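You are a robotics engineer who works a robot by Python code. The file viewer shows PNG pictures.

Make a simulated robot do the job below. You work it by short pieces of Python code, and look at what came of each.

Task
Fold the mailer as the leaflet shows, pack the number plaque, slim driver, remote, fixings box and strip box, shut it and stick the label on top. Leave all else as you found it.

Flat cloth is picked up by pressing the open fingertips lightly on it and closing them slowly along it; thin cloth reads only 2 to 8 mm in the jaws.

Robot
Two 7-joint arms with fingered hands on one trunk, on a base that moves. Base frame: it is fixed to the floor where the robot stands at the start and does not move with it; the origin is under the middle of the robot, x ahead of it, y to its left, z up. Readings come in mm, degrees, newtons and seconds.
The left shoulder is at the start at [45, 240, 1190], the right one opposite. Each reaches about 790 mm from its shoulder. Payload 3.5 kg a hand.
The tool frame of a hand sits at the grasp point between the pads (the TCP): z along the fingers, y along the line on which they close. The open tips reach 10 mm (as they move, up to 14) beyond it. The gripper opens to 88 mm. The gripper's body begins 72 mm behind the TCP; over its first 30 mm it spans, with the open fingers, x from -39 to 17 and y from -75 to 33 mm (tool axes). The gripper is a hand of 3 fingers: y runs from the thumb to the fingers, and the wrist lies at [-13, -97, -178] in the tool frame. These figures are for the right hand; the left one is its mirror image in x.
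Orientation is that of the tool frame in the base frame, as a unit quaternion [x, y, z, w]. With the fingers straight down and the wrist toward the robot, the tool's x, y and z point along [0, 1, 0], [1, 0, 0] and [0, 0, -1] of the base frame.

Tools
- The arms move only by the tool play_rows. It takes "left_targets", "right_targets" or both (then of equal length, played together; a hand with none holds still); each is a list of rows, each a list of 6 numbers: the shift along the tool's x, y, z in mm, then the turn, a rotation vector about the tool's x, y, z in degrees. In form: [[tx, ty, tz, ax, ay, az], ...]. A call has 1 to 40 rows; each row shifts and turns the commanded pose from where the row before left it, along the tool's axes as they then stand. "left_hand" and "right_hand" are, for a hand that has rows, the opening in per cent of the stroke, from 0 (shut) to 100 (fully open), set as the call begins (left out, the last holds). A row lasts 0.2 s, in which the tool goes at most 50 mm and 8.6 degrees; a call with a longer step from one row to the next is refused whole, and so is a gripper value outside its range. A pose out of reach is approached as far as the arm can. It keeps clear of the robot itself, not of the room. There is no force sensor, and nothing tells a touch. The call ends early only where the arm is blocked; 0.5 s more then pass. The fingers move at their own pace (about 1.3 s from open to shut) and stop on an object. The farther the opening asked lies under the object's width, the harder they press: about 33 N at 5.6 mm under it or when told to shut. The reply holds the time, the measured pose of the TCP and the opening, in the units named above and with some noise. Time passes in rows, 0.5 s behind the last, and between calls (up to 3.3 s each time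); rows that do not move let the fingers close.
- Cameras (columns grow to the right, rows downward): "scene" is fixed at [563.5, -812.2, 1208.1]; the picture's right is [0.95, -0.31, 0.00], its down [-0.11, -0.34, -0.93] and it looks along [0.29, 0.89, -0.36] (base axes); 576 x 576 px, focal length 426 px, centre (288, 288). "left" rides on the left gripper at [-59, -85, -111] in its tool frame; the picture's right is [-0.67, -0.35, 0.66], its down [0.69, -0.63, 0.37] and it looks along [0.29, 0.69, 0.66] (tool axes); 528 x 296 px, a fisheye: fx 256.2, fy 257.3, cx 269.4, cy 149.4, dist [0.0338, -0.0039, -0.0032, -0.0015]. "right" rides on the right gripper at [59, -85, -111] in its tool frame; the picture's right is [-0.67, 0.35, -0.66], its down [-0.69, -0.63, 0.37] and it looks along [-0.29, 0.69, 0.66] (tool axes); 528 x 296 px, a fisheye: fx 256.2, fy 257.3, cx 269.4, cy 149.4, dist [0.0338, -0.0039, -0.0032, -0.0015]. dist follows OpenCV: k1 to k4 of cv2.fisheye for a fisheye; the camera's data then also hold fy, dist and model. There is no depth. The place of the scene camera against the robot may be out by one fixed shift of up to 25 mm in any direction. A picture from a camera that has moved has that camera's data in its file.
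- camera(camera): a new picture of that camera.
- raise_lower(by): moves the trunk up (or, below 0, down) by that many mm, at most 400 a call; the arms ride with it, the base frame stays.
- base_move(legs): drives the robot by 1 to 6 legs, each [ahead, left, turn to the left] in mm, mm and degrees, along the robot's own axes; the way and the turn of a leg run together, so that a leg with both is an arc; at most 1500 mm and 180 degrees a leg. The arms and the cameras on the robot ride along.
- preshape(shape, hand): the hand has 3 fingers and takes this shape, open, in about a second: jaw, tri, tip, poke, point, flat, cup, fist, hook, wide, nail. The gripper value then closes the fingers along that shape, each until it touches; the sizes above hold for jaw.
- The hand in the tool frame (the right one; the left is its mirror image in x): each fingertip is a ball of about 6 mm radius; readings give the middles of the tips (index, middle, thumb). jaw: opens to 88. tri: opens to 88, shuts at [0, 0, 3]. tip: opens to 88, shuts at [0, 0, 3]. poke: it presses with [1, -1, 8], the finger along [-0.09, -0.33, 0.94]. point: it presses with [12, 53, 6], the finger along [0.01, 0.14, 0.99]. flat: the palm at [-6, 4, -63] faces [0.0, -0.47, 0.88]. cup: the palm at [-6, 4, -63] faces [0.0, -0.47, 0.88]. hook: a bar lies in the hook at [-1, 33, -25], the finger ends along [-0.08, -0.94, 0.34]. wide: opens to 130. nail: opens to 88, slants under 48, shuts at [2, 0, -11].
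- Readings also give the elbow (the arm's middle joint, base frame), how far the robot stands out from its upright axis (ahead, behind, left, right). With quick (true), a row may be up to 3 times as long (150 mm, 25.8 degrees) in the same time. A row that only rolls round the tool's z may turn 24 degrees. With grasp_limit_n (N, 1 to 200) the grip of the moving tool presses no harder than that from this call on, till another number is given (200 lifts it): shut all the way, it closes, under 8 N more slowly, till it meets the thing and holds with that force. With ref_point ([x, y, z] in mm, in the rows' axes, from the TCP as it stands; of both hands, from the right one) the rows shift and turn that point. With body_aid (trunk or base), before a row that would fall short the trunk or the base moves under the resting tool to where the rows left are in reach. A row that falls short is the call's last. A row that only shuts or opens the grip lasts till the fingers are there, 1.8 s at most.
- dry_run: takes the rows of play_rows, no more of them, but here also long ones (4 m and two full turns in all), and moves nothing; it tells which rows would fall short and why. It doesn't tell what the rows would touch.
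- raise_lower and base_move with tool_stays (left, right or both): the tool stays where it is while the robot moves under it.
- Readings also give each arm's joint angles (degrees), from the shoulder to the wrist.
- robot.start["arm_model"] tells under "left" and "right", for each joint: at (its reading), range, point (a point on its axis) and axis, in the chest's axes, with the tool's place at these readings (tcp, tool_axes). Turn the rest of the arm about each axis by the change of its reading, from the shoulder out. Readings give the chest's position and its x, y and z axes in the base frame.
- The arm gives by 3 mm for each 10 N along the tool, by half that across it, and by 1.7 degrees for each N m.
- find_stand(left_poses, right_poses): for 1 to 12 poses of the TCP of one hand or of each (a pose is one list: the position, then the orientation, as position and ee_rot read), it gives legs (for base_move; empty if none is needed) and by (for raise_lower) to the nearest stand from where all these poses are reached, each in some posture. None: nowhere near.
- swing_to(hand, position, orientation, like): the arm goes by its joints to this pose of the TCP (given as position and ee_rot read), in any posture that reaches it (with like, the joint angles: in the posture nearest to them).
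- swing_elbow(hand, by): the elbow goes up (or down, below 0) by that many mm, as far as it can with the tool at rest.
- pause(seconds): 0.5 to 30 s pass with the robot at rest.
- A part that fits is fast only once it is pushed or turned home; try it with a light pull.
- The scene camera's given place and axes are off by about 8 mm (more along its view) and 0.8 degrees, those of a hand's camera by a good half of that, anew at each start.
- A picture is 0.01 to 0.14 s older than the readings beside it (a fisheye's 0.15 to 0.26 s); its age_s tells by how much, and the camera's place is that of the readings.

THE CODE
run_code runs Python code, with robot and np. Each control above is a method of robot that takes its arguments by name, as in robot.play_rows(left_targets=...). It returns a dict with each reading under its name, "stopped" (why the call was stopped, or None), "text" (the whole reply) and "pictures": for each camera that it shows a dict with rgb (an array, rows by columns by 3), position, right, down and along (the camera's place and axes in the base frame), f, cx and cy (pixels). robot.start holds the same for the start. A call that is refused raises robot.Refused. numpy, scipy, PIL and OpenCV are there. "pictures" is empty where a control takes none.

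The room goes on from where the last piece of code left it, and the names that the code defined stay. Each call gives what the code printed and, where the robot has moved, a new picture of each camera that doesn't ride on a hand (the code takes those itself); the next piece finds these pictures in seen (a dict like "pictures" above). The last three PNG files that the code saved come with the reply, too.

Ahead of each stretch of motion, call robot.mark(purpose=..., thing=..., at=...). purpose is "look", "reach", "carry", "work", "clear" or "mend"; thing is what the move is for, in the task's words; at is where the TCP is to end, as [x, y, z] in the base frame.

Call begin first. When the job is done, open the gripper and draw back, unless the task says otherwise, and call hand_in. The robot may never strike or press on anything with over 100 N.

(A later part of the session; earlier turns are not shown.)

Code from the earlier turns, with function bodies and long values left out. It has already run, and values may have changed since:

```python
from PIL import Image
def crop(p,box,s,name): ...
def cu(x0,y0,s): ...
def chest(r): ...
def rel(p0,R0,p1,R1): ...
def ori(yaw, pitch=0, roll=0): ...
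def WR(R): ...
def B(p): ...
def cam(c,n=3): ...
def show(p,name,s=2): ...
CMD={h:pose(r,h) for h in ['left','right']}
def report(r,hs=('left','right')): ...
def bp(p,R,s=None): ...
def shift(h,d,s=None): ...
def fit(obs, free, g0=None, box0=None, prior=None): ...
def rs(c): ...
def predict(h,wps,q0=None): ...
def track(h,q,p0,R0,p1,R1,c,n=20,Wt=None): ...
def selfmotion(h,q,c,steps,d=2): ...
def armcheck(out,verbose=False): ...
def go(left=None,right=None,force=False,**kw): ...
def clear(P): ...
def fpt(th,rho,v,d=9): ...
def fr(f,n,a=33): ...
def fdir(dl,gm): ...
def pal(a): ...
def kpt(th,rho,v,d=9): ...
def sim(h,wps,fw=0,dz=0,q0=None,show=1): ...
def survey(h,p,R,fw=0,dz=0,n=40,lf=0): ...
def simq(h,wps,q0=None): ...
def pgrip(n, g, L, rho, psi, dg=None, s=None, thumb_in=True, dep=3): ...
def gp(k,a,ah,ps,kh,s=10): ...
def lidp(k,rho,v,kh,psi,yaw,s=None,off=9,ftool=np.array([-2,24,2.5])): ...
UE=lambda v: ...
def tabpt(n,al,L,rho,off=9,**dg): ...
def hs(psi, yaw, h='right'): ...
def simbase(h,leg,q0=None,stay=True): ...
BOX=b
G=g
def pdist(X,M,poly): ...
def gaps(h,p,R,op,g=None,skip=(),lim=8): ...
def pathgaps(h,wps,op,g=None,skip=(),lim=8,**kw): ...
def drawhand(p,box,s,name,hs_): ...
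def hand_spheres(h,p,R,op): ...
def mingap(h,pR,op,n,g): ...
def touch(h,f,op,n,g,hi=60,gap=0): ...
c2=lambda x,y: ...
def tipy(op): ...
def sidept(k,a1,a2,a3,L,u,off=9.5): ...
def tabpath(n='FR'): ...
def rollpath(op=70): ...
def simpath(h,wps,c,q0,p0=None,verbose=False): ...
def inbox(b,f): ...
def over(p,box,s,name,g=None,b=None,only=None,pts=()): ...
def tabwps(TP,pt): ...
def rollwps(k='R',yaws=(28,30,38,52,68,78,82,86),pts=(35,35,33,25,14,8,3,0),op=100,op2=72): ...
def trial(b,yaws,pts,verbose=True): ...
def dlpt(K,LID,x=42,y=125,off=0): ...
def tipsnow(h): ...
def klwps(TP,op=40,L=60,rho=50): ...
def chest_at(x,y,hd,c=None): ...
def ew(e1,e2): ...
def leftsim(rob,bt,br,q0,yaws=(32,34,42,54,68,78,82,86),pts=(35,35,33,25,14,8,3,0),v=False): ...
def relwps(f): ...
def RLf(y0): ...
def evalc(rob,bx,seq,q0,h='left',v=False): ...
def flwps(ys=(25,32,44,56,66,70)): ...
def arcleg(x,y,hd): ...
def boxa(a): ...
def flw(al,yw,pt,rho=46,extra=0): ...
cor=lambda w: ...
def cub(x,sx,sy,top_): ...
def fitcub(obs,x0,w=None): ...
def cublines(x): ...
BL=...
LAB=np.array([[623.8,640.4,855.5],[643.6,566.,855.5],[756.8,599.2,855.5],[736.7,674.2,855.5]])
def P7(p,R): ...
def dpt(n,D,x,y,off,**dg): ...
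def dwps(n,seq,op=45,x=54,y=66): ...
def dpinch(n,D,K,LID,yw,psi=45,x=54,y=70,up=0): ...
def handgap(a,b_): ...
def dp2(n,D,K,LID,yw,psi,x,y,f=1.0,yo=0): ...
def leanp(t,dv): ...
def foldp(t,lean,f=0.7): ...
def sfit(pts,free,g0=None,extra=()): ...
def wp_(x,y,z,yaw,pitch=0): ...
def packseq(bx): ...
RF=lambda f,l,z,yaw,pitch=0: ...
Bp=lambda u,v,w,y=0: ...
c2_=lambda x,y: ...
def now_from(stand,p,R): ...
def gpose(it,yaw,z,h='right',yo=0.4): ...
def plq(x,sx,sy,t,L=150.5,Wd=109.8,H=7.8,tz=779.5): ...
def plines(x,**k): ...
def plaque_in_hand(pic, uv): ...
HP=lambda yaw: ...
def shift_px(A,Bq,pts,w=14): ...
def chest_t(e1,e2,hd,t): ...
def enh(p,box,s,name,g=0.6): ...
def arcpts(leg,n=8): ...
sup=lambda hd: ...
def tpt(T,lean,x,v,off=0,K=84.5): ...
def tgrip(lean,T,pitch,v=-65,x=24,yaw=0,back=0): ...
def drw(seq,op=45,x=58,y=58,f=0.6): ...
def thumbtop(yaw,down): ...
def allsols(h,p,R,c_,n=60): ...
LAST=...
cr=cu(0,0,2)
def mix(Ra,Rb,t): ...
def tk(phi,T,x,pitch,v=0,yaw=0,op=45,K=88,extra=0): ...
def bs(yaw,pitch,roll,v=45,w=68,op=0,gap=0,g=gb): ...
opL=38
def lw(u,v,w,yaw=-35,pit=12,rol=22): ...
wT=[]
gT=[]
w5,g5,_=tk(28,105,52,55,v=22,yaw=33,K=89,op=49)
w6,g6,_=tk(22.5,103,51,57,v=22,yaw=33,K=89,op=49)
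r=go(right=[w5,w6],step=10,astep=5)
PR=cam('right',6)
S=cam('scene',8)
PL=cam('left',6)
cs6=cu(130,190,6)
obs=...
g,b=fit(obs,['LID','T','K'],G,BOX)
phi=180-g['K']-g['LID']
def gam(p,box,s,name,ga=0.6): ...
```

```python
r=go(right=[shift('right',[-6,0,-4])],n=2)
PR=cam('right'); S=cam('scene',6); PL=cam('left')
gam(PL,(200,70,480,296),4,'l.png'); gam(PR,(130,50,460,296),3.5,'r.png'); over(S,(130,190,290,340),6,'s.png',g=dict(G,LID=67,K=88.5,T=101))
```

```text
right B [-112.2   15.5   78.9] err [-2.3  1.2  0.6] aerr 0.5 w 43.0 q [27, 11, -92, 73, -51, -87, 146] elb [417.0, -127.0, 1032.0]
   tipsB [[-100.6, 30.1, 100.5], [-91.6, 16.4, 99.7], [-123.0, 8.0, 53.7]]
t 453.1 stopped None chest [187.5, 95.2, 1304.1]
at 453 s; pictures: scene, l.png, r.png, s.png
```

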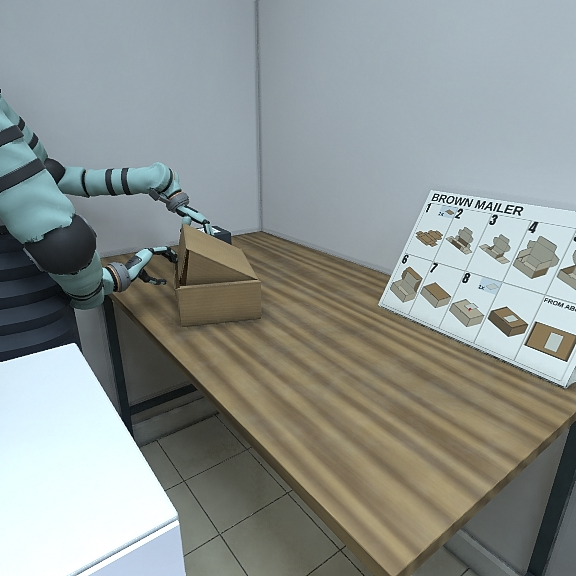

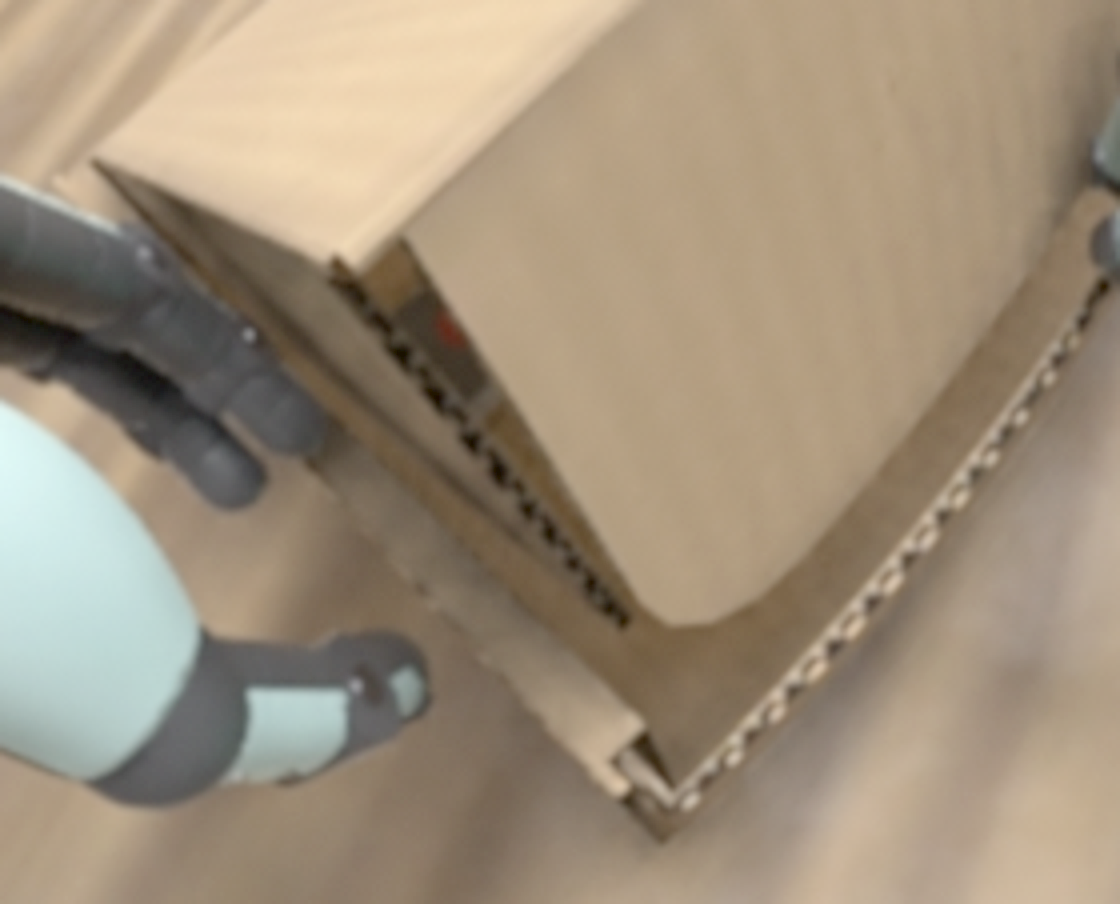

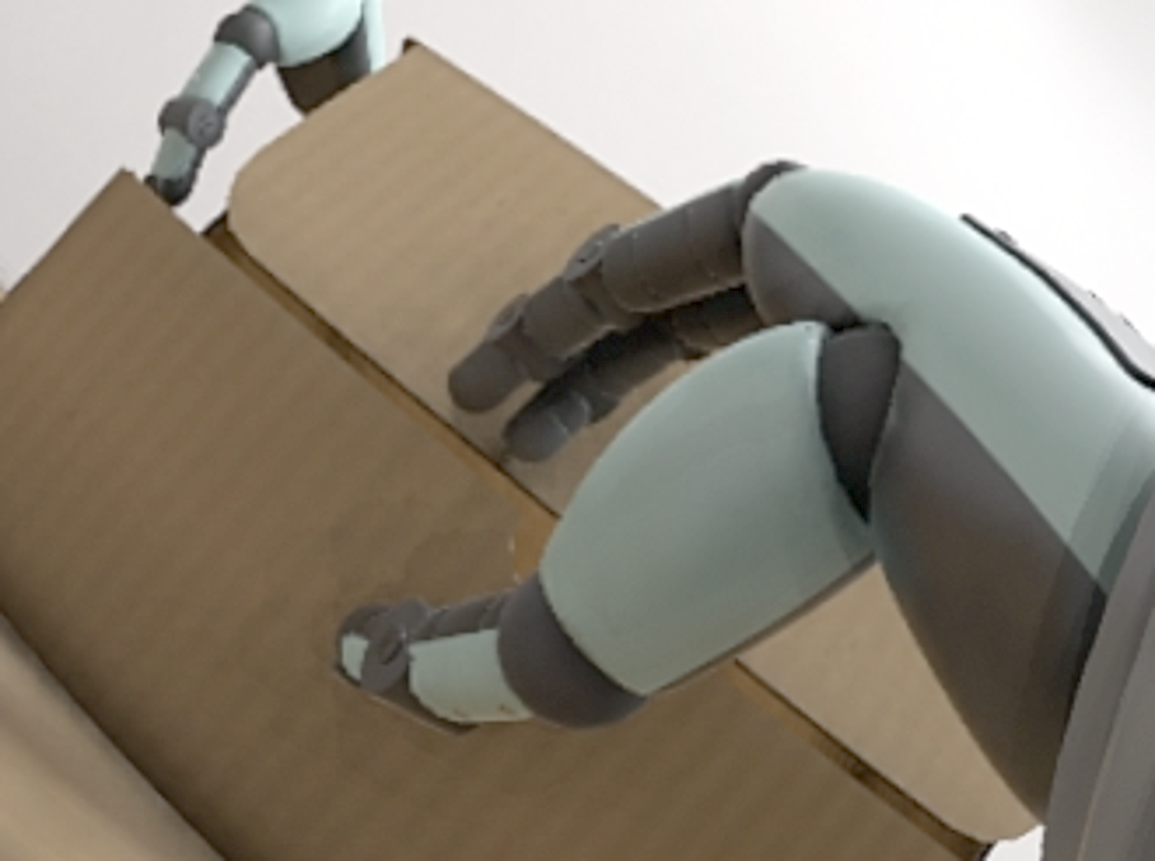

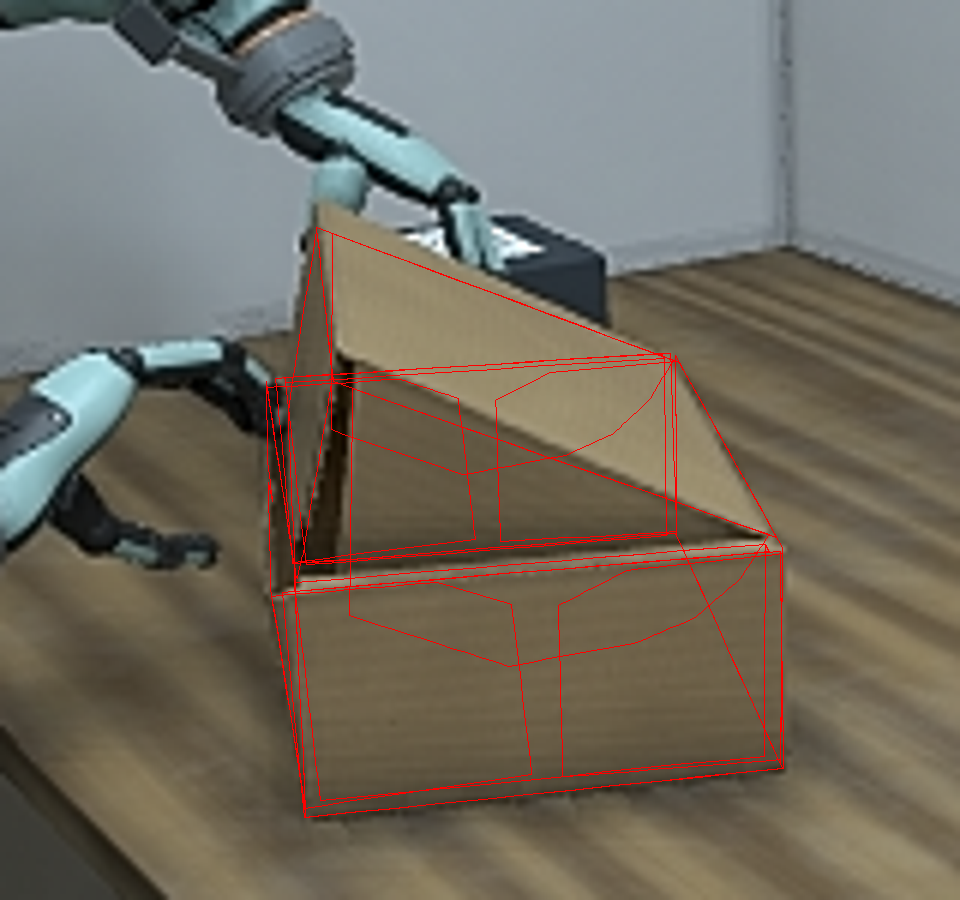

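```python
def rowsgo(left=None,right=None,**kw):
    global LAST
    A={}
    for h,ws in (('left',left),('right',right)):
        if ws:
            ps=[CMD[h]]+[w[:2] for w in ws]; A[h+'_targets']=[[float(x) for x in rel(*ps[i],*ps[i+1])] for i in range(len(ws))]
    d=robot.dry_run(**A)
    if 'every row is in reach' not in d['text']: print(d['text']); raise RuntimeError
    r=robot.play_rows(**A,**kw); LAST=r
    for h,ws in (('left',left),('right',right)):
        if ws: CMD[h]=ws[-1][:2]
    report(r,[h for h,ws in (('left',left),('right',right)) if ws]); return r
LP=(-12,-3,-18)
wl=[lw(-17,140,135,*LP),lw(-21,141,183,*LP),lw(-23,113,200,*LP),lw(-23,86,191,*LP),lw(-23,85,178,*LP)]
wr=[shift('right',[2,0,13]),shift('right',[4.5,0,21])]; wr+= [wr[-1]]*3
res=simpath('left',wl,chest(LAST),LAST['left_joint angles'],verbose=True)
gg=dict(K=88.5,LID=180-88.5-36,T=103)
for w in wl: print(gaps('left',*w,opL,gg,lim=10))
```

```text
[ 24.  32. -24.  89.  75. -74.  24.] [ 297.  502. 1076.] [787. 729. 127.] 0.0
   [ 26.  36. -23.  96.  79. -80.  32.] [ 300.  519. 1091.] [804. 747. 112.] 0.0
   [ 27.  35. -25. 101.  77. -83.  39.] [ 308.  515. 1091.] [817. 735. 112.] 0.0
   [ 27.  32. -27. 101.  73. -83.  42.] [ 311.  501. 1083.] [801. 707. 119.] 0.0
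   [ 26.  31. -28. 100.  72. -81.  40.] [ 308.  497. 1078.] [797. 703. 133.] 0.3
[]
[]
[]
['LID:middle3 6']
['LID:middle3 -5', 'T:thumb3 5']
at 453 s; pictures: none, as the robot has not moved
```

```python
robot.mark(purpose='reach',thing='mailer lid',at=[float(x) for x in wl[-1][0]])
r=rowsgo(left=wl,right=wr)
PR=cam('right'); S=cam('scene',6); PL=cam('left')
G.update(gg,LID=180-88.5-34)
over(PL,(0,0,528,296),2,'l.png'); gam(PR,(130,0,460,296),3.2,'r.png'); over(S,(130,190,290,340),6,'s.png')
```

```text
left B [-44.9  94.8 182.5] err [-0.6 -0.3  2.5] aerr 0.0 w 33.2 q [26, 32, -28, 102, 72, -81, 42] elb [310.0, 503.0, 1078.0]
   tipsB [[-24.7, 85.0, 180.1], [-21.6, 97.3, 176.0], [-67.3, 98.9, 181.5]]
right B [-105.1   16.3   99.2] err [ 0.2  2.  -0.1] aerr 0.1 w 41.7 q [28, 14, -91, 79, -49, -87, 142] elb [425.0, -136.0, 1039.0]
   tipsB [[-93.4, 31.0, 120.7], [-85.0, 18.2, 119.3], [-116.0, 8.8, 74.1]]
t 454.6 stopped None chest [191.6, 96.2, 1303.0]
at 455 s; pictures: scene, l.png, r.png, s.png
```

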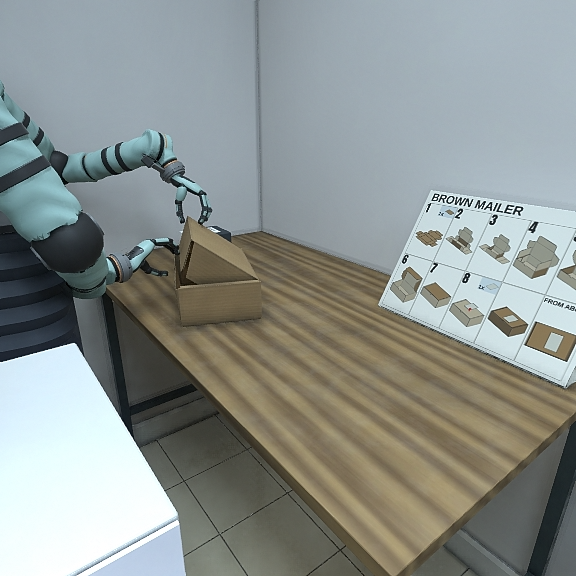

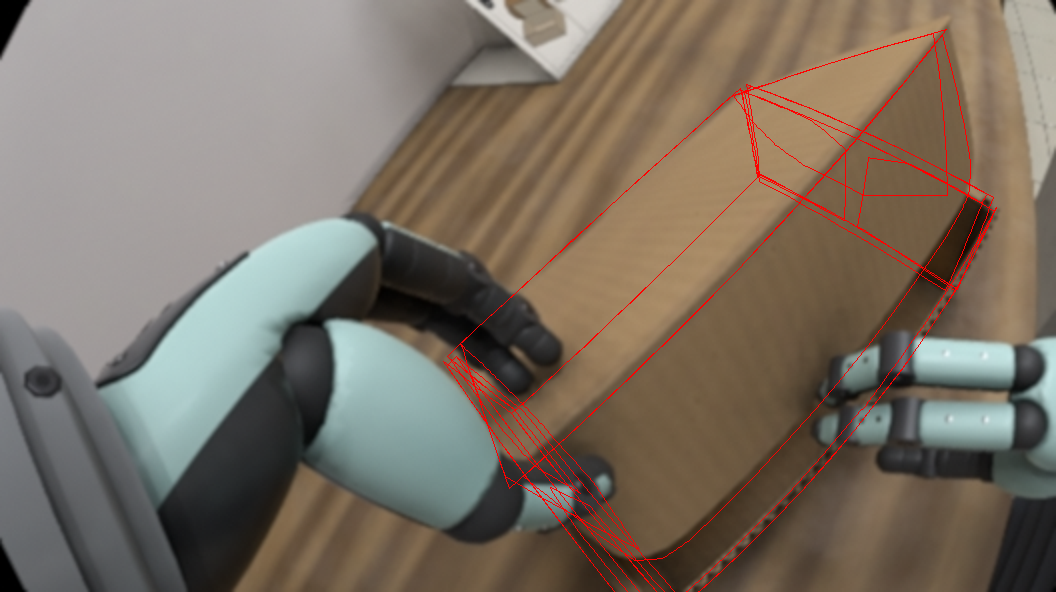

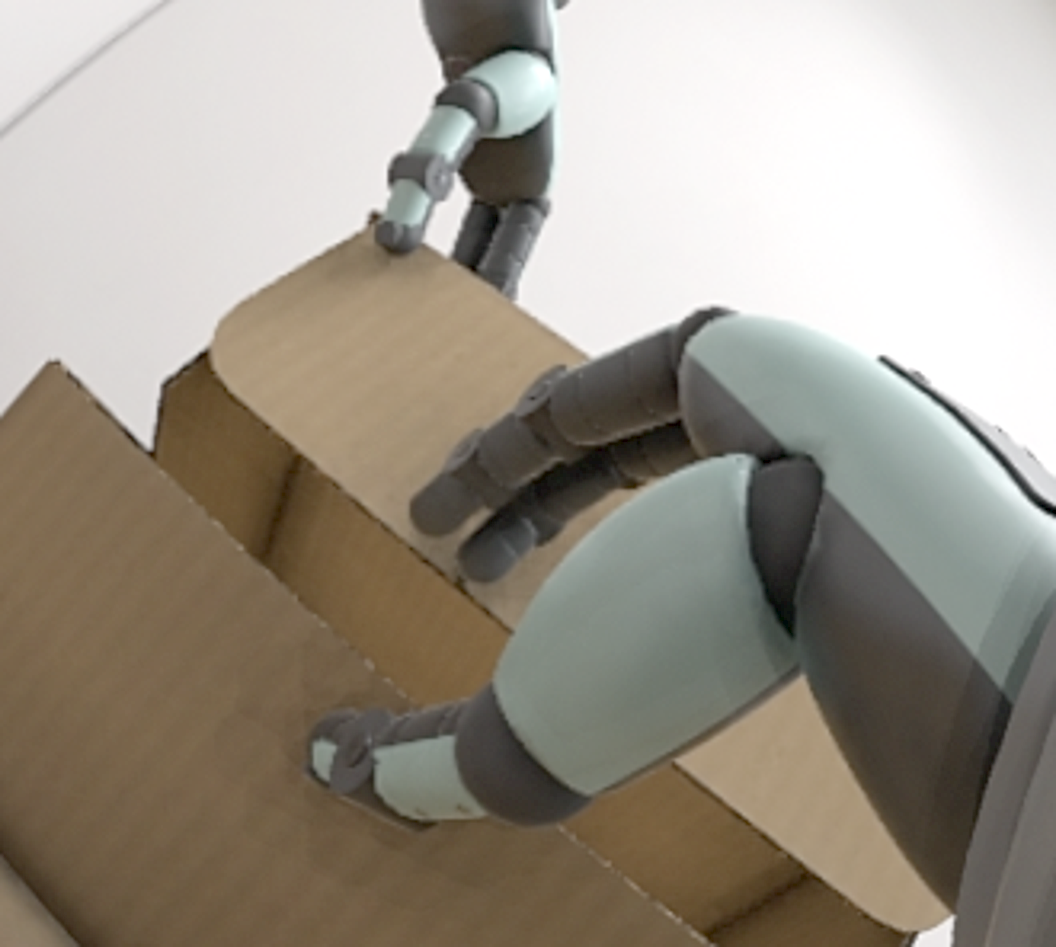

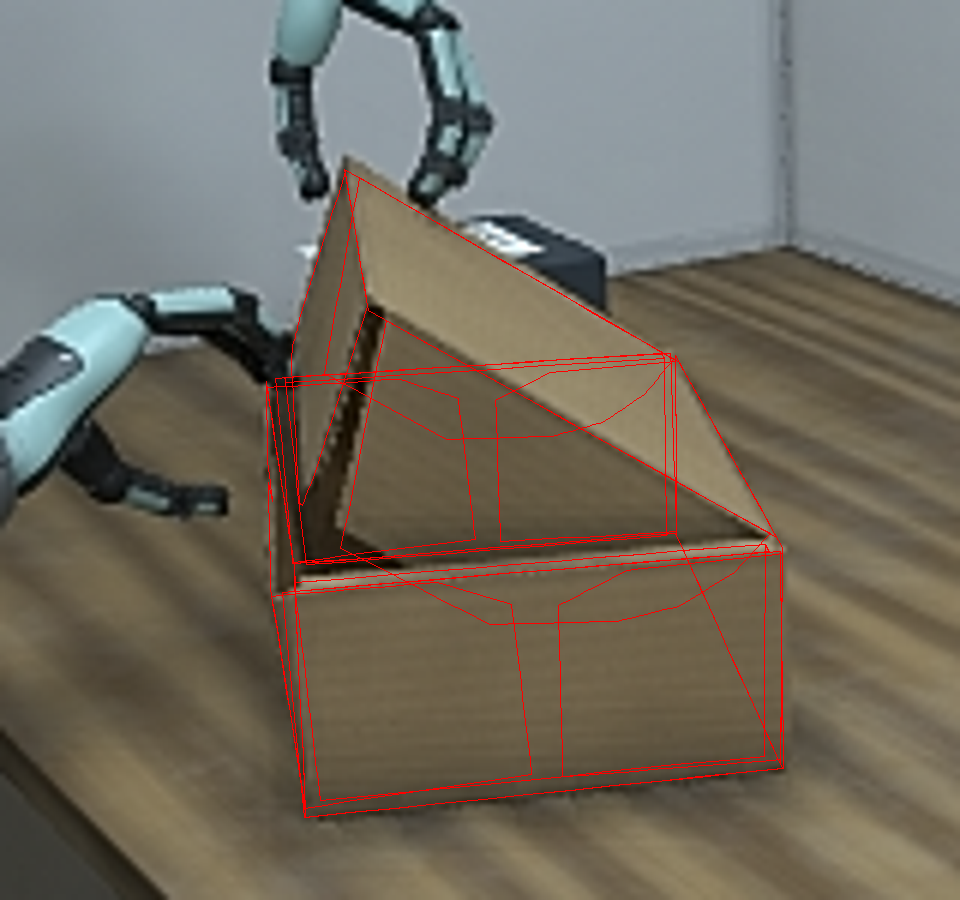

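```python
def lpress(phi,r_=142.3,v=85,dw=0):
    an=np.radians(phi+3.2); return lw(89.8-r_*np.cos(an)-1.5,v,87.5+r_*np.sin(an)+3.0+dw,*LP)
wl=[lpress(x) for x in (32,28.5,25,22,19)]
wr=[shift('right',d) for d in ([0.5,0,-3],[0.5,0,-7],[0,0,-11],[-1,0,-14],[-2.5,0,-16])]
robot.mark(purpose='work',thing='mailer lid',at=[float(x) for x in wl[-1][0]])
r=rowsgo(left=wl,right=wr)
PR=cam('right'); S=cam('scene',6); PL=cam('left')
G.update(LID=180-88.5-19,T=98)
over(PL,(0,0,528,296),2,'l.png'); gam(PR,(130,0,460,296),3.2,'r.png'); over(S,(130,190,290,340),6,'s.png')
```

```text
left B [-65.6  95.5 146.6] err [-0.8  0.3  0.3] aerr 0.1 w 32.0 q [20, 32, -28, 103, 68, -77, 38] elb [282.0, 499.0, 1065.0]
   tipsB [[-45.4, 85.6, 144.2], [-42.1, 99.1, 139.1], [-88.0, 99.5, 145.6]]
right B [-108.2   15.4   83. ] err [-0.4  1.1 -0.3] aerr 0.2 w 42.2 q [27, 12, -92, 75, -51, -87, 145] elb [417.0, -131.0, 1031.0]
   tipsB [[-96.6, 30.2, 104.5], [-89.5, 17.3, 104.4], [-119.2, 7.9, 57.9]]
t 456.1 stopped None chest [191.9, 96.2, 1302.6]
at 456 s; pictures: scene, l.png, r.png, s.png
```

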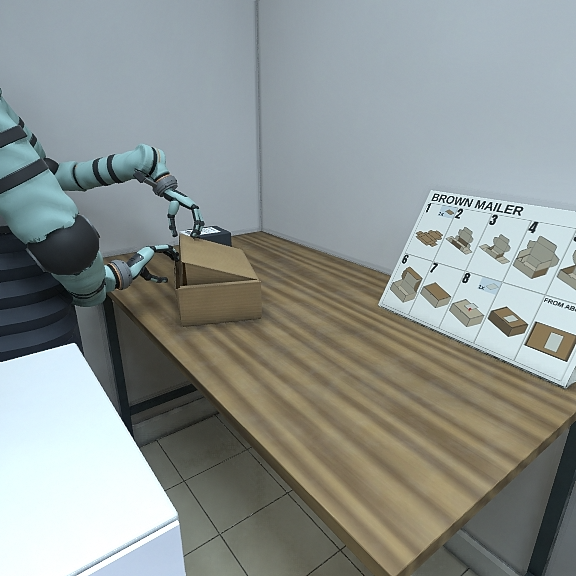

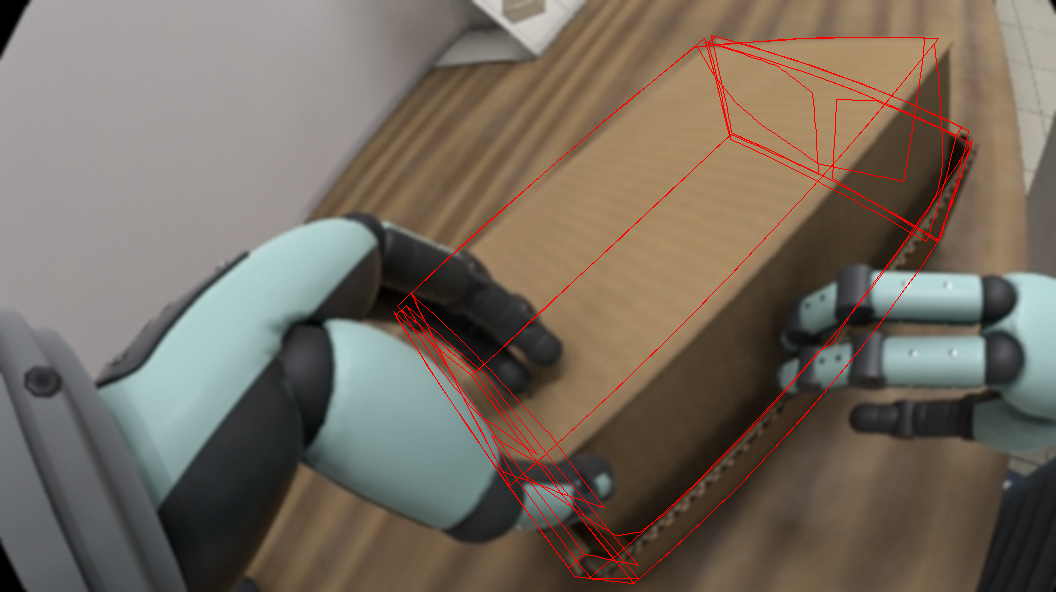

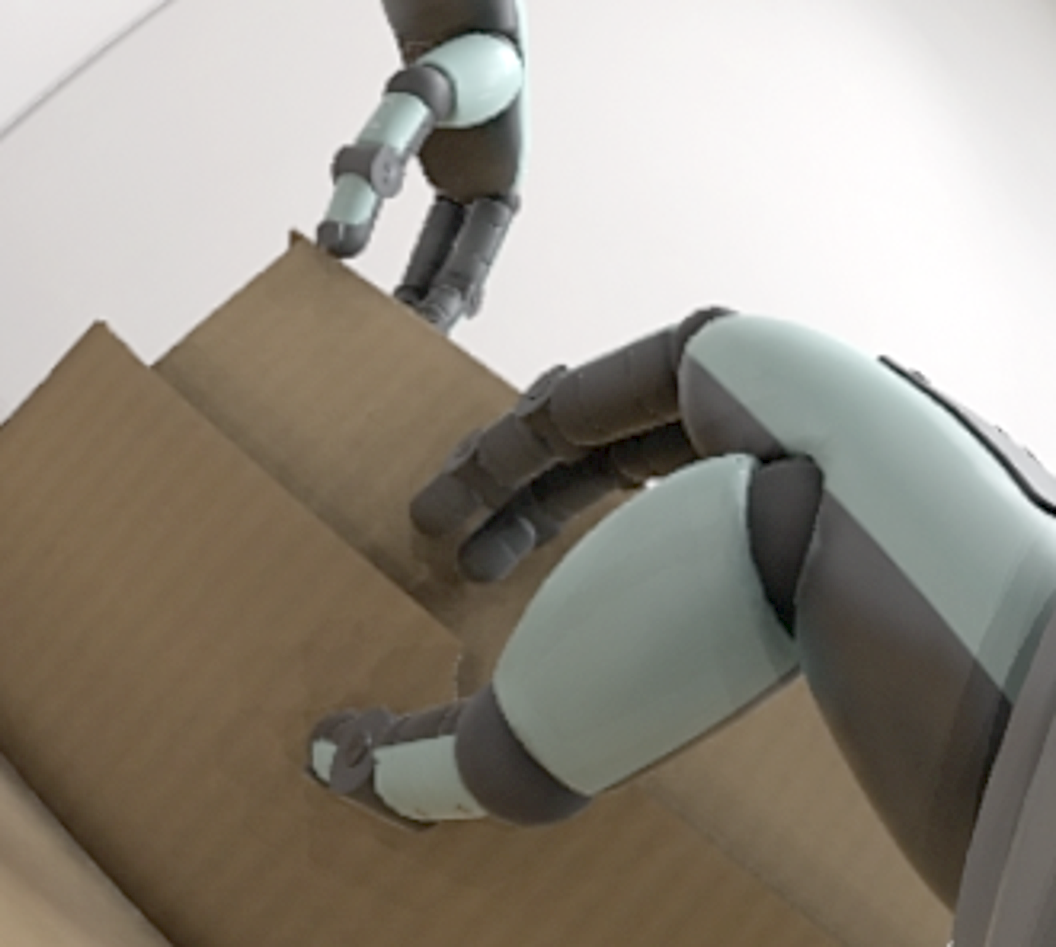

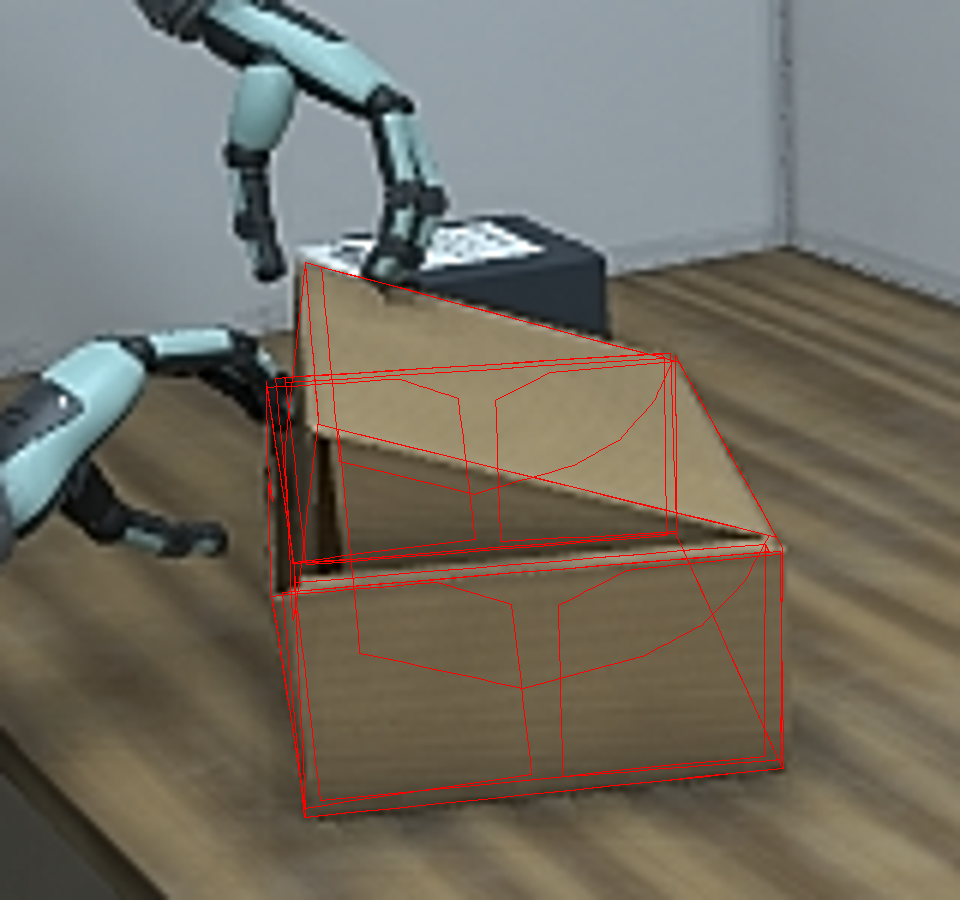

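```python
wl=[lpress(x) for x in (18,14,9,4,0)]
wr=[shift('right',[-16,-8,6]),bp([-135,-60,125],ori(30,42)),bp([-115,-125,165],ori(25,28))]
res=simpath('right',wr,chest(LAST),LAST['right_joint angles'],verbose=True)
robot.mark(purpose='work',thing='mailer lid',at=[float(x) for x in wl[-1][0]])
r=go(left=wl,right=wr,step=26,n=8)
PR=cam('right'); S=cam('scene',6); PL=cam('left')
G.update(LID=180-88.5-0,T=92)
show(PL,'l.png'); show(PR,'r.png'); crop(S,(130,190,290,340),6,'s.png')
```

```text
[ 26.  14. -92.  79. -51. -88. 143.] [ 412. -142. 1031.] [163. 388. 527.] 0.0
   [ 23.  29. -88. 109. -33. -88. 123.] [ 418. -220. 1049.] [119. 341. 530.] 0.0
   [ 22.  41. -77. 129.  -8. -93. 111.] [ 423. -276. 1079.] [118. 312. 575.] 0.0
left B [-76.3  95.1 100.1] err [-1.3 -0.1 -0.4] aerr 0.3 w 31.5 q [17, 30, -30, 98, 64, -69, 31] elb [264.0, 487.0, 1054.0]
   tipsB [[-56.1, 85.3, 97.6], [-54.6, 98.6, 92.4], [-98.8, 99.1, 99.2]]
right B [-115.4 -124.3  164.4] err [-0.4  0.7 -0.6] aerr 0.3 w 42.8 q [23, 41, -78, 129, -8, -94, 112] elb [426.0, -273.0, 1078.0]
   tipsB [[-94.3, -107.9, 174.4], [-87.4, -121.4, 174.9], [-136.9, -134.7, 149.0]]
t 458.9 stopped None chest [191.3, 95.3, 1303.4]
at 459 s; pictures: scene, l.png, r.png, s.png
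```

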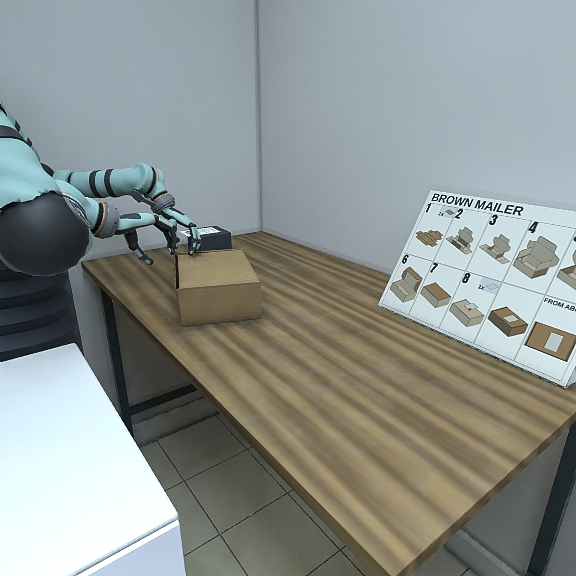

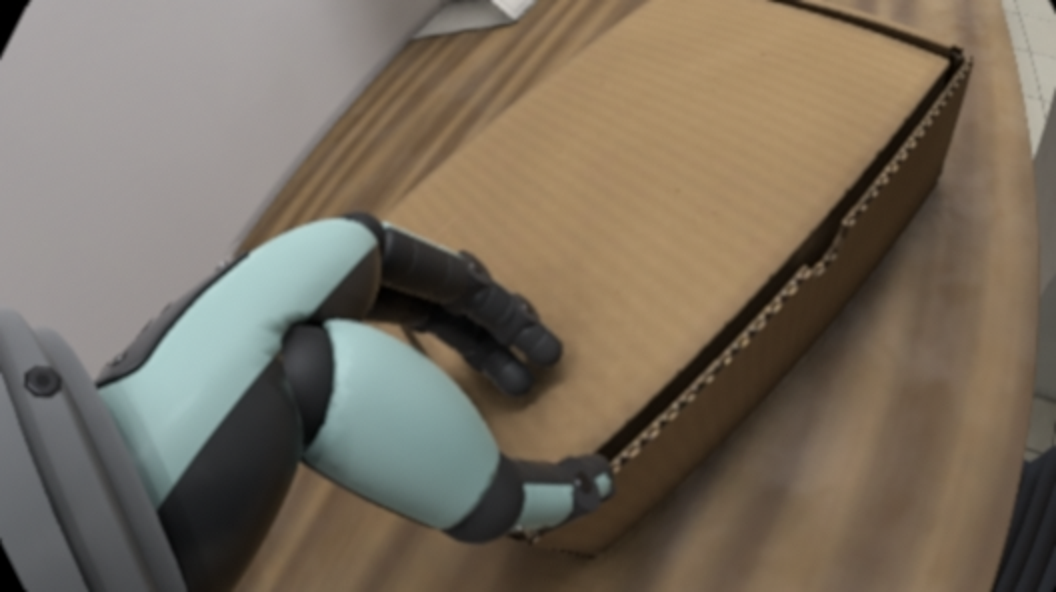

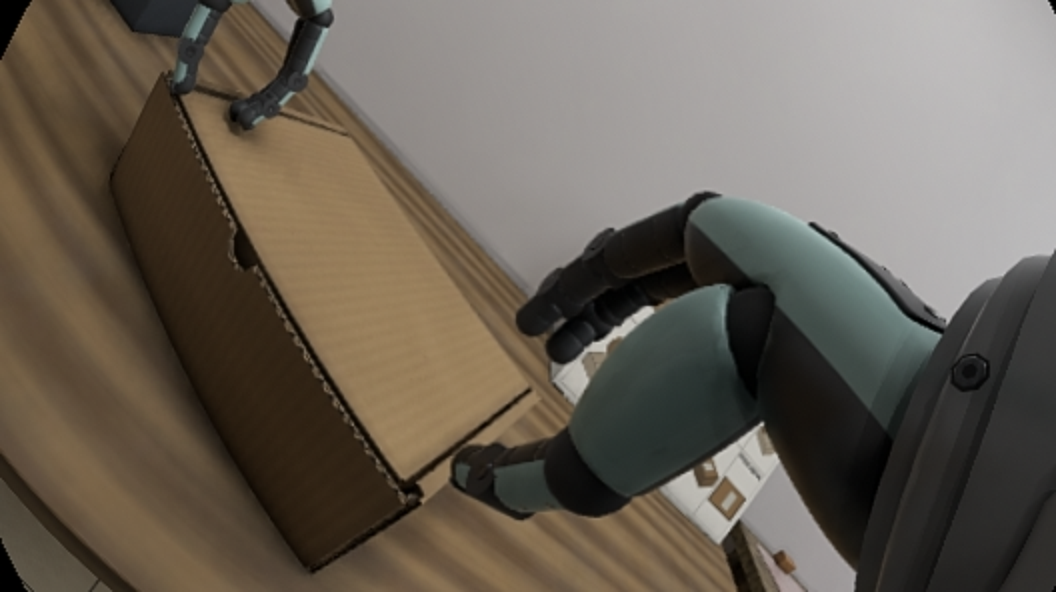

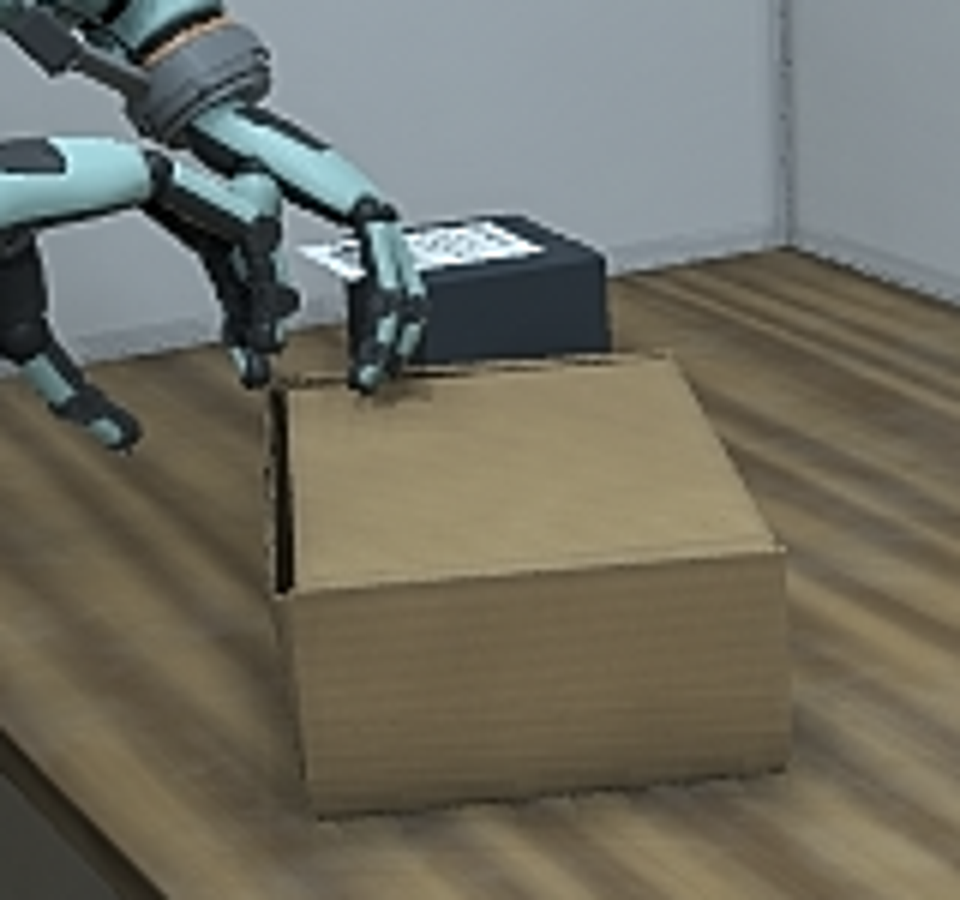

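```python
r=go(left=[shift('left',[0,0,-4.5])],n=1)
PR=cam('right'); crop(PR,(40,10,290,296),3.5,'r0.png')
up=shift('left',[0,12,42])
robot.mark(purpose='clear',thing='mailer lid',at=[float(x) for x in up[0]])
r=go(left=[shift('left',[0,0,10]),up],n=4)
PR=cam('right'); S=cam('scene',8); PL=cam('left')
crop(PR,(40,10,290,296),3.5,'r.png'); crop(S,(130,190,290,340),6,'s.png')
```

```text
left B [-75.8  94.6  98.4] err [-0.7 -0.5  2.4] aerr 0.3 w 31.7 q [16, 29, -30, 97, 63, -69, 30] elb [266.0, 488.0, 1054.0]
   tipsB [[-55.6, 84.8, 96.0], [-53.0, 97.6, 92.0], [-98.2, 98.7, 97.4]]
t 459.4 stopped None chest [191.3, 95.2, 1303.5]
left B [-74.2 106.4 138.9] err [ 0.9 -0.8  0.9] aerr 0.3 w 31.5 q [18, 33, -28, 103, 68, -75, 36] elb [270.0, 502.0, 1066.0]
   tipsB [[-54.0, 96.5, 136.4], [-52.2, 110.0, 131.9], [-96.7, 110.4, 138.0]]
t 460.6 stopped None chest [191.6, 95.6, 1303.4]
at 461 s; pictures: scene, r0.png, r.png, s.png
```

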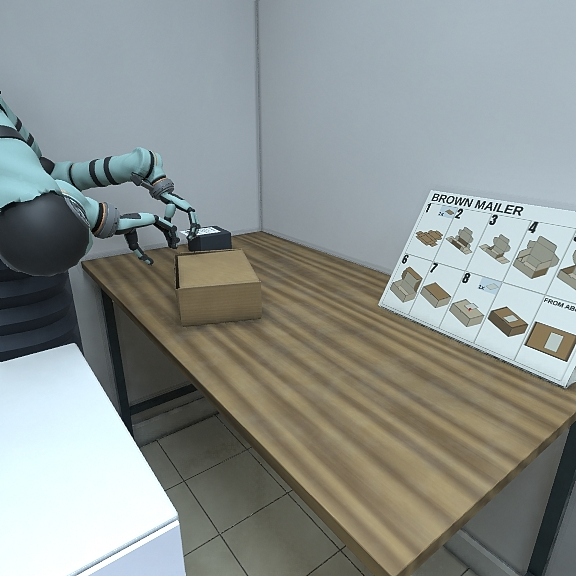

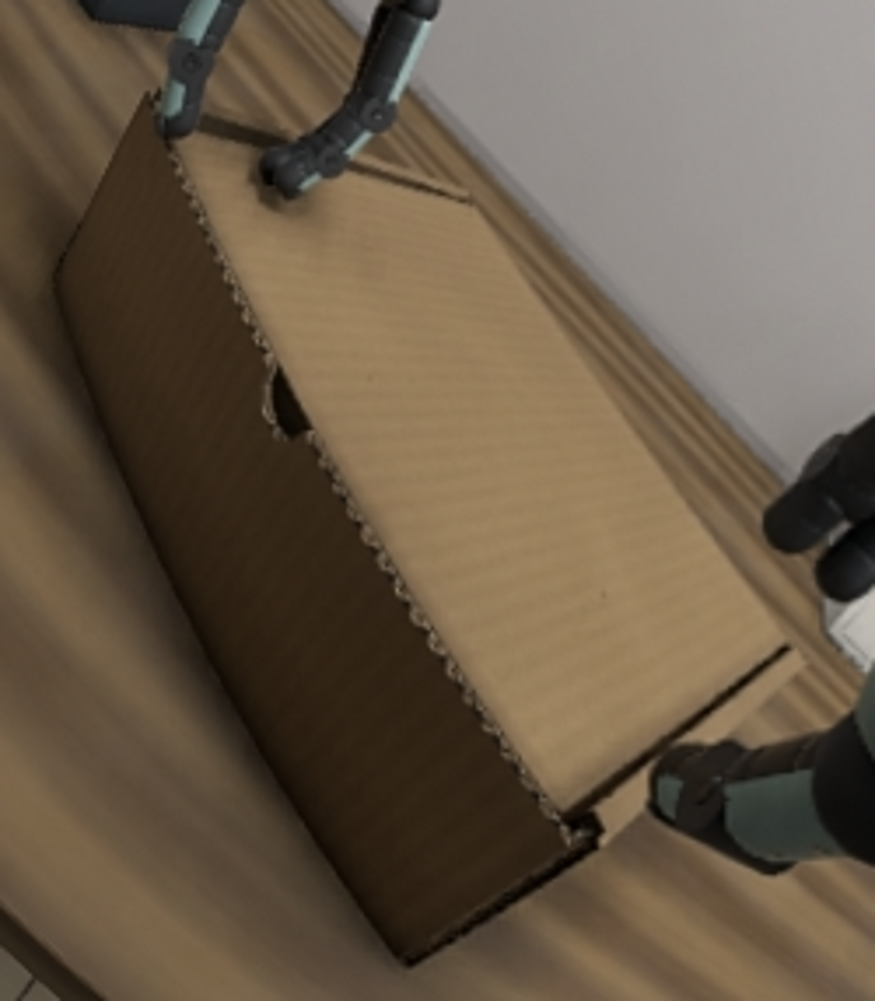

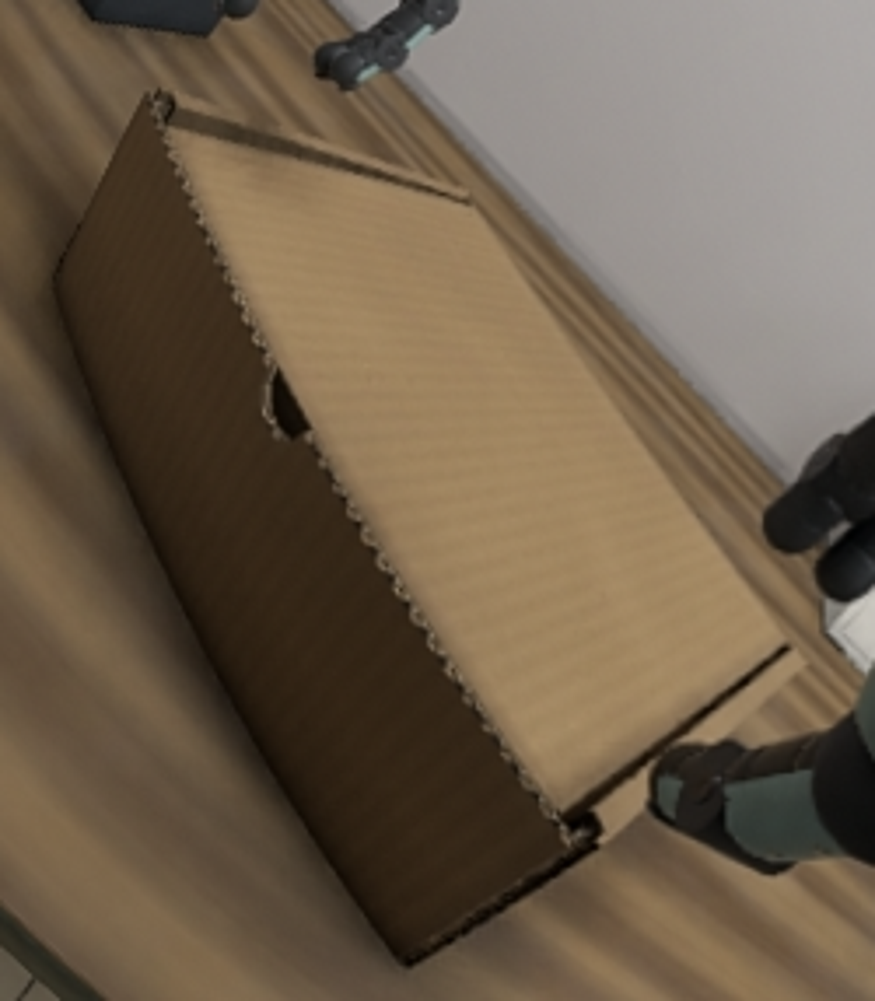

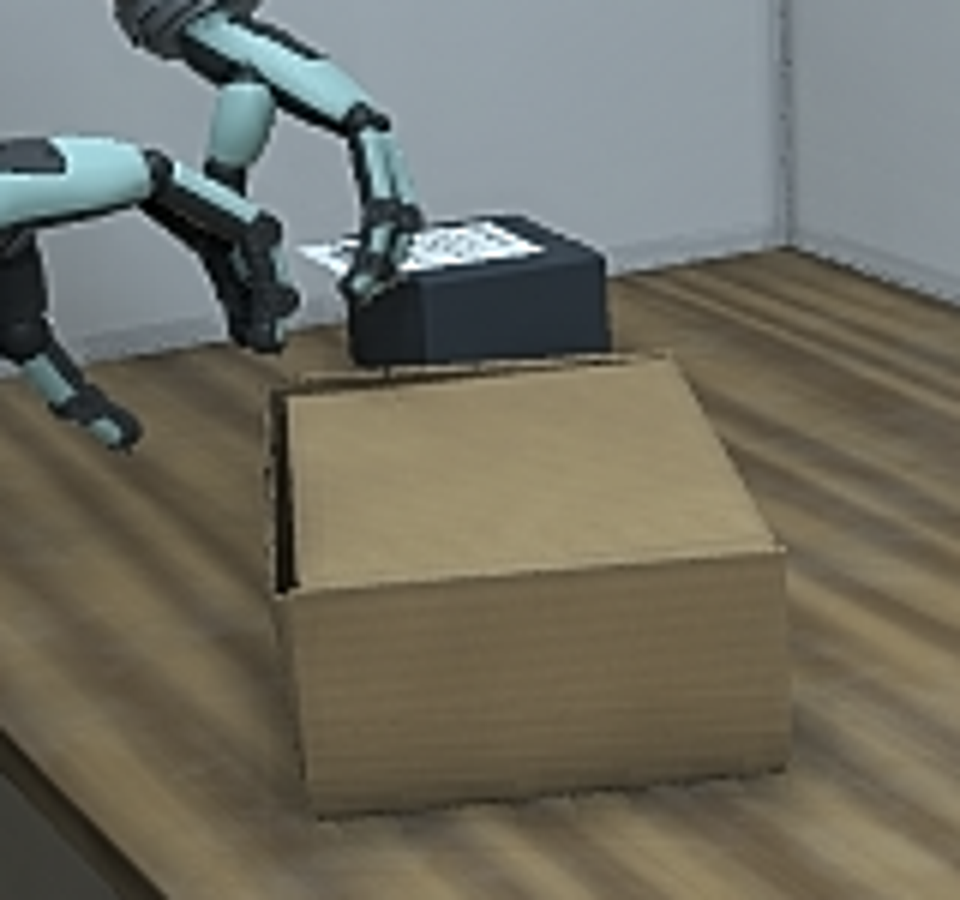

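```python
S=cam('scene',16)
crop(S,(440,265,576,375),8,'s.png')
crop(S,(172,218,242,256),14,'s2.png')
G.update(LID=92.5,K=88.5,T=92)
over(PR,(0,0,528,296),2,'r.png')
print(LAB,BL)
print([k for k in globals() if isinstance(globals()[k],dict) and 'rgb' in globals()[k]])
import os; print(sorted(os.listdir('.'))[:100])
```

```text
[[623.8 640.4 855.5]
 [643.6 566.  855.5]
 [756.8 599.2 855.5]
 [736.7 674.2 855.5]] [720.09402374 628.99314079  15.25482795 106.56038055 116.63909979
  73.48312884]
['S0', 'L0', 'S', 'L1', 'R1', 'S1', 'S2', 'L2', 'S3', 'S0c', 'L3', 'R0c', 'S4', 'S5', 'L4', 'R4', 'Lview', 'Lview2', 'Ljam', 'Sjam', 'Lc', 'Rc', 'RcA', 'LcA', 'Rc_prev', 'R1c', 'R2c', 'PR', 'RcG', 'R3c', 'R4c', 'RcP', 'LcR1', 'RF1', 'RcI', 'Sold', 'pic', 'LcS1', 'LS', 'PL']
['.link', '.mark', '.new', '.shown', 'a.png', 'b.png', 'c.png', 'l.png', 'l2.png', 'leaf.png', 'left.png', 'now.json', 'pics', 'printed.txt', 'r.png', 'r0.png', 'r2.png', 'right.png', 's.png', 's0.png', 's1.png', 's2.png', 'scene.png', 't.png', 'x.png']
at 461 s; pictures: s.png, s2.png, r.png
```

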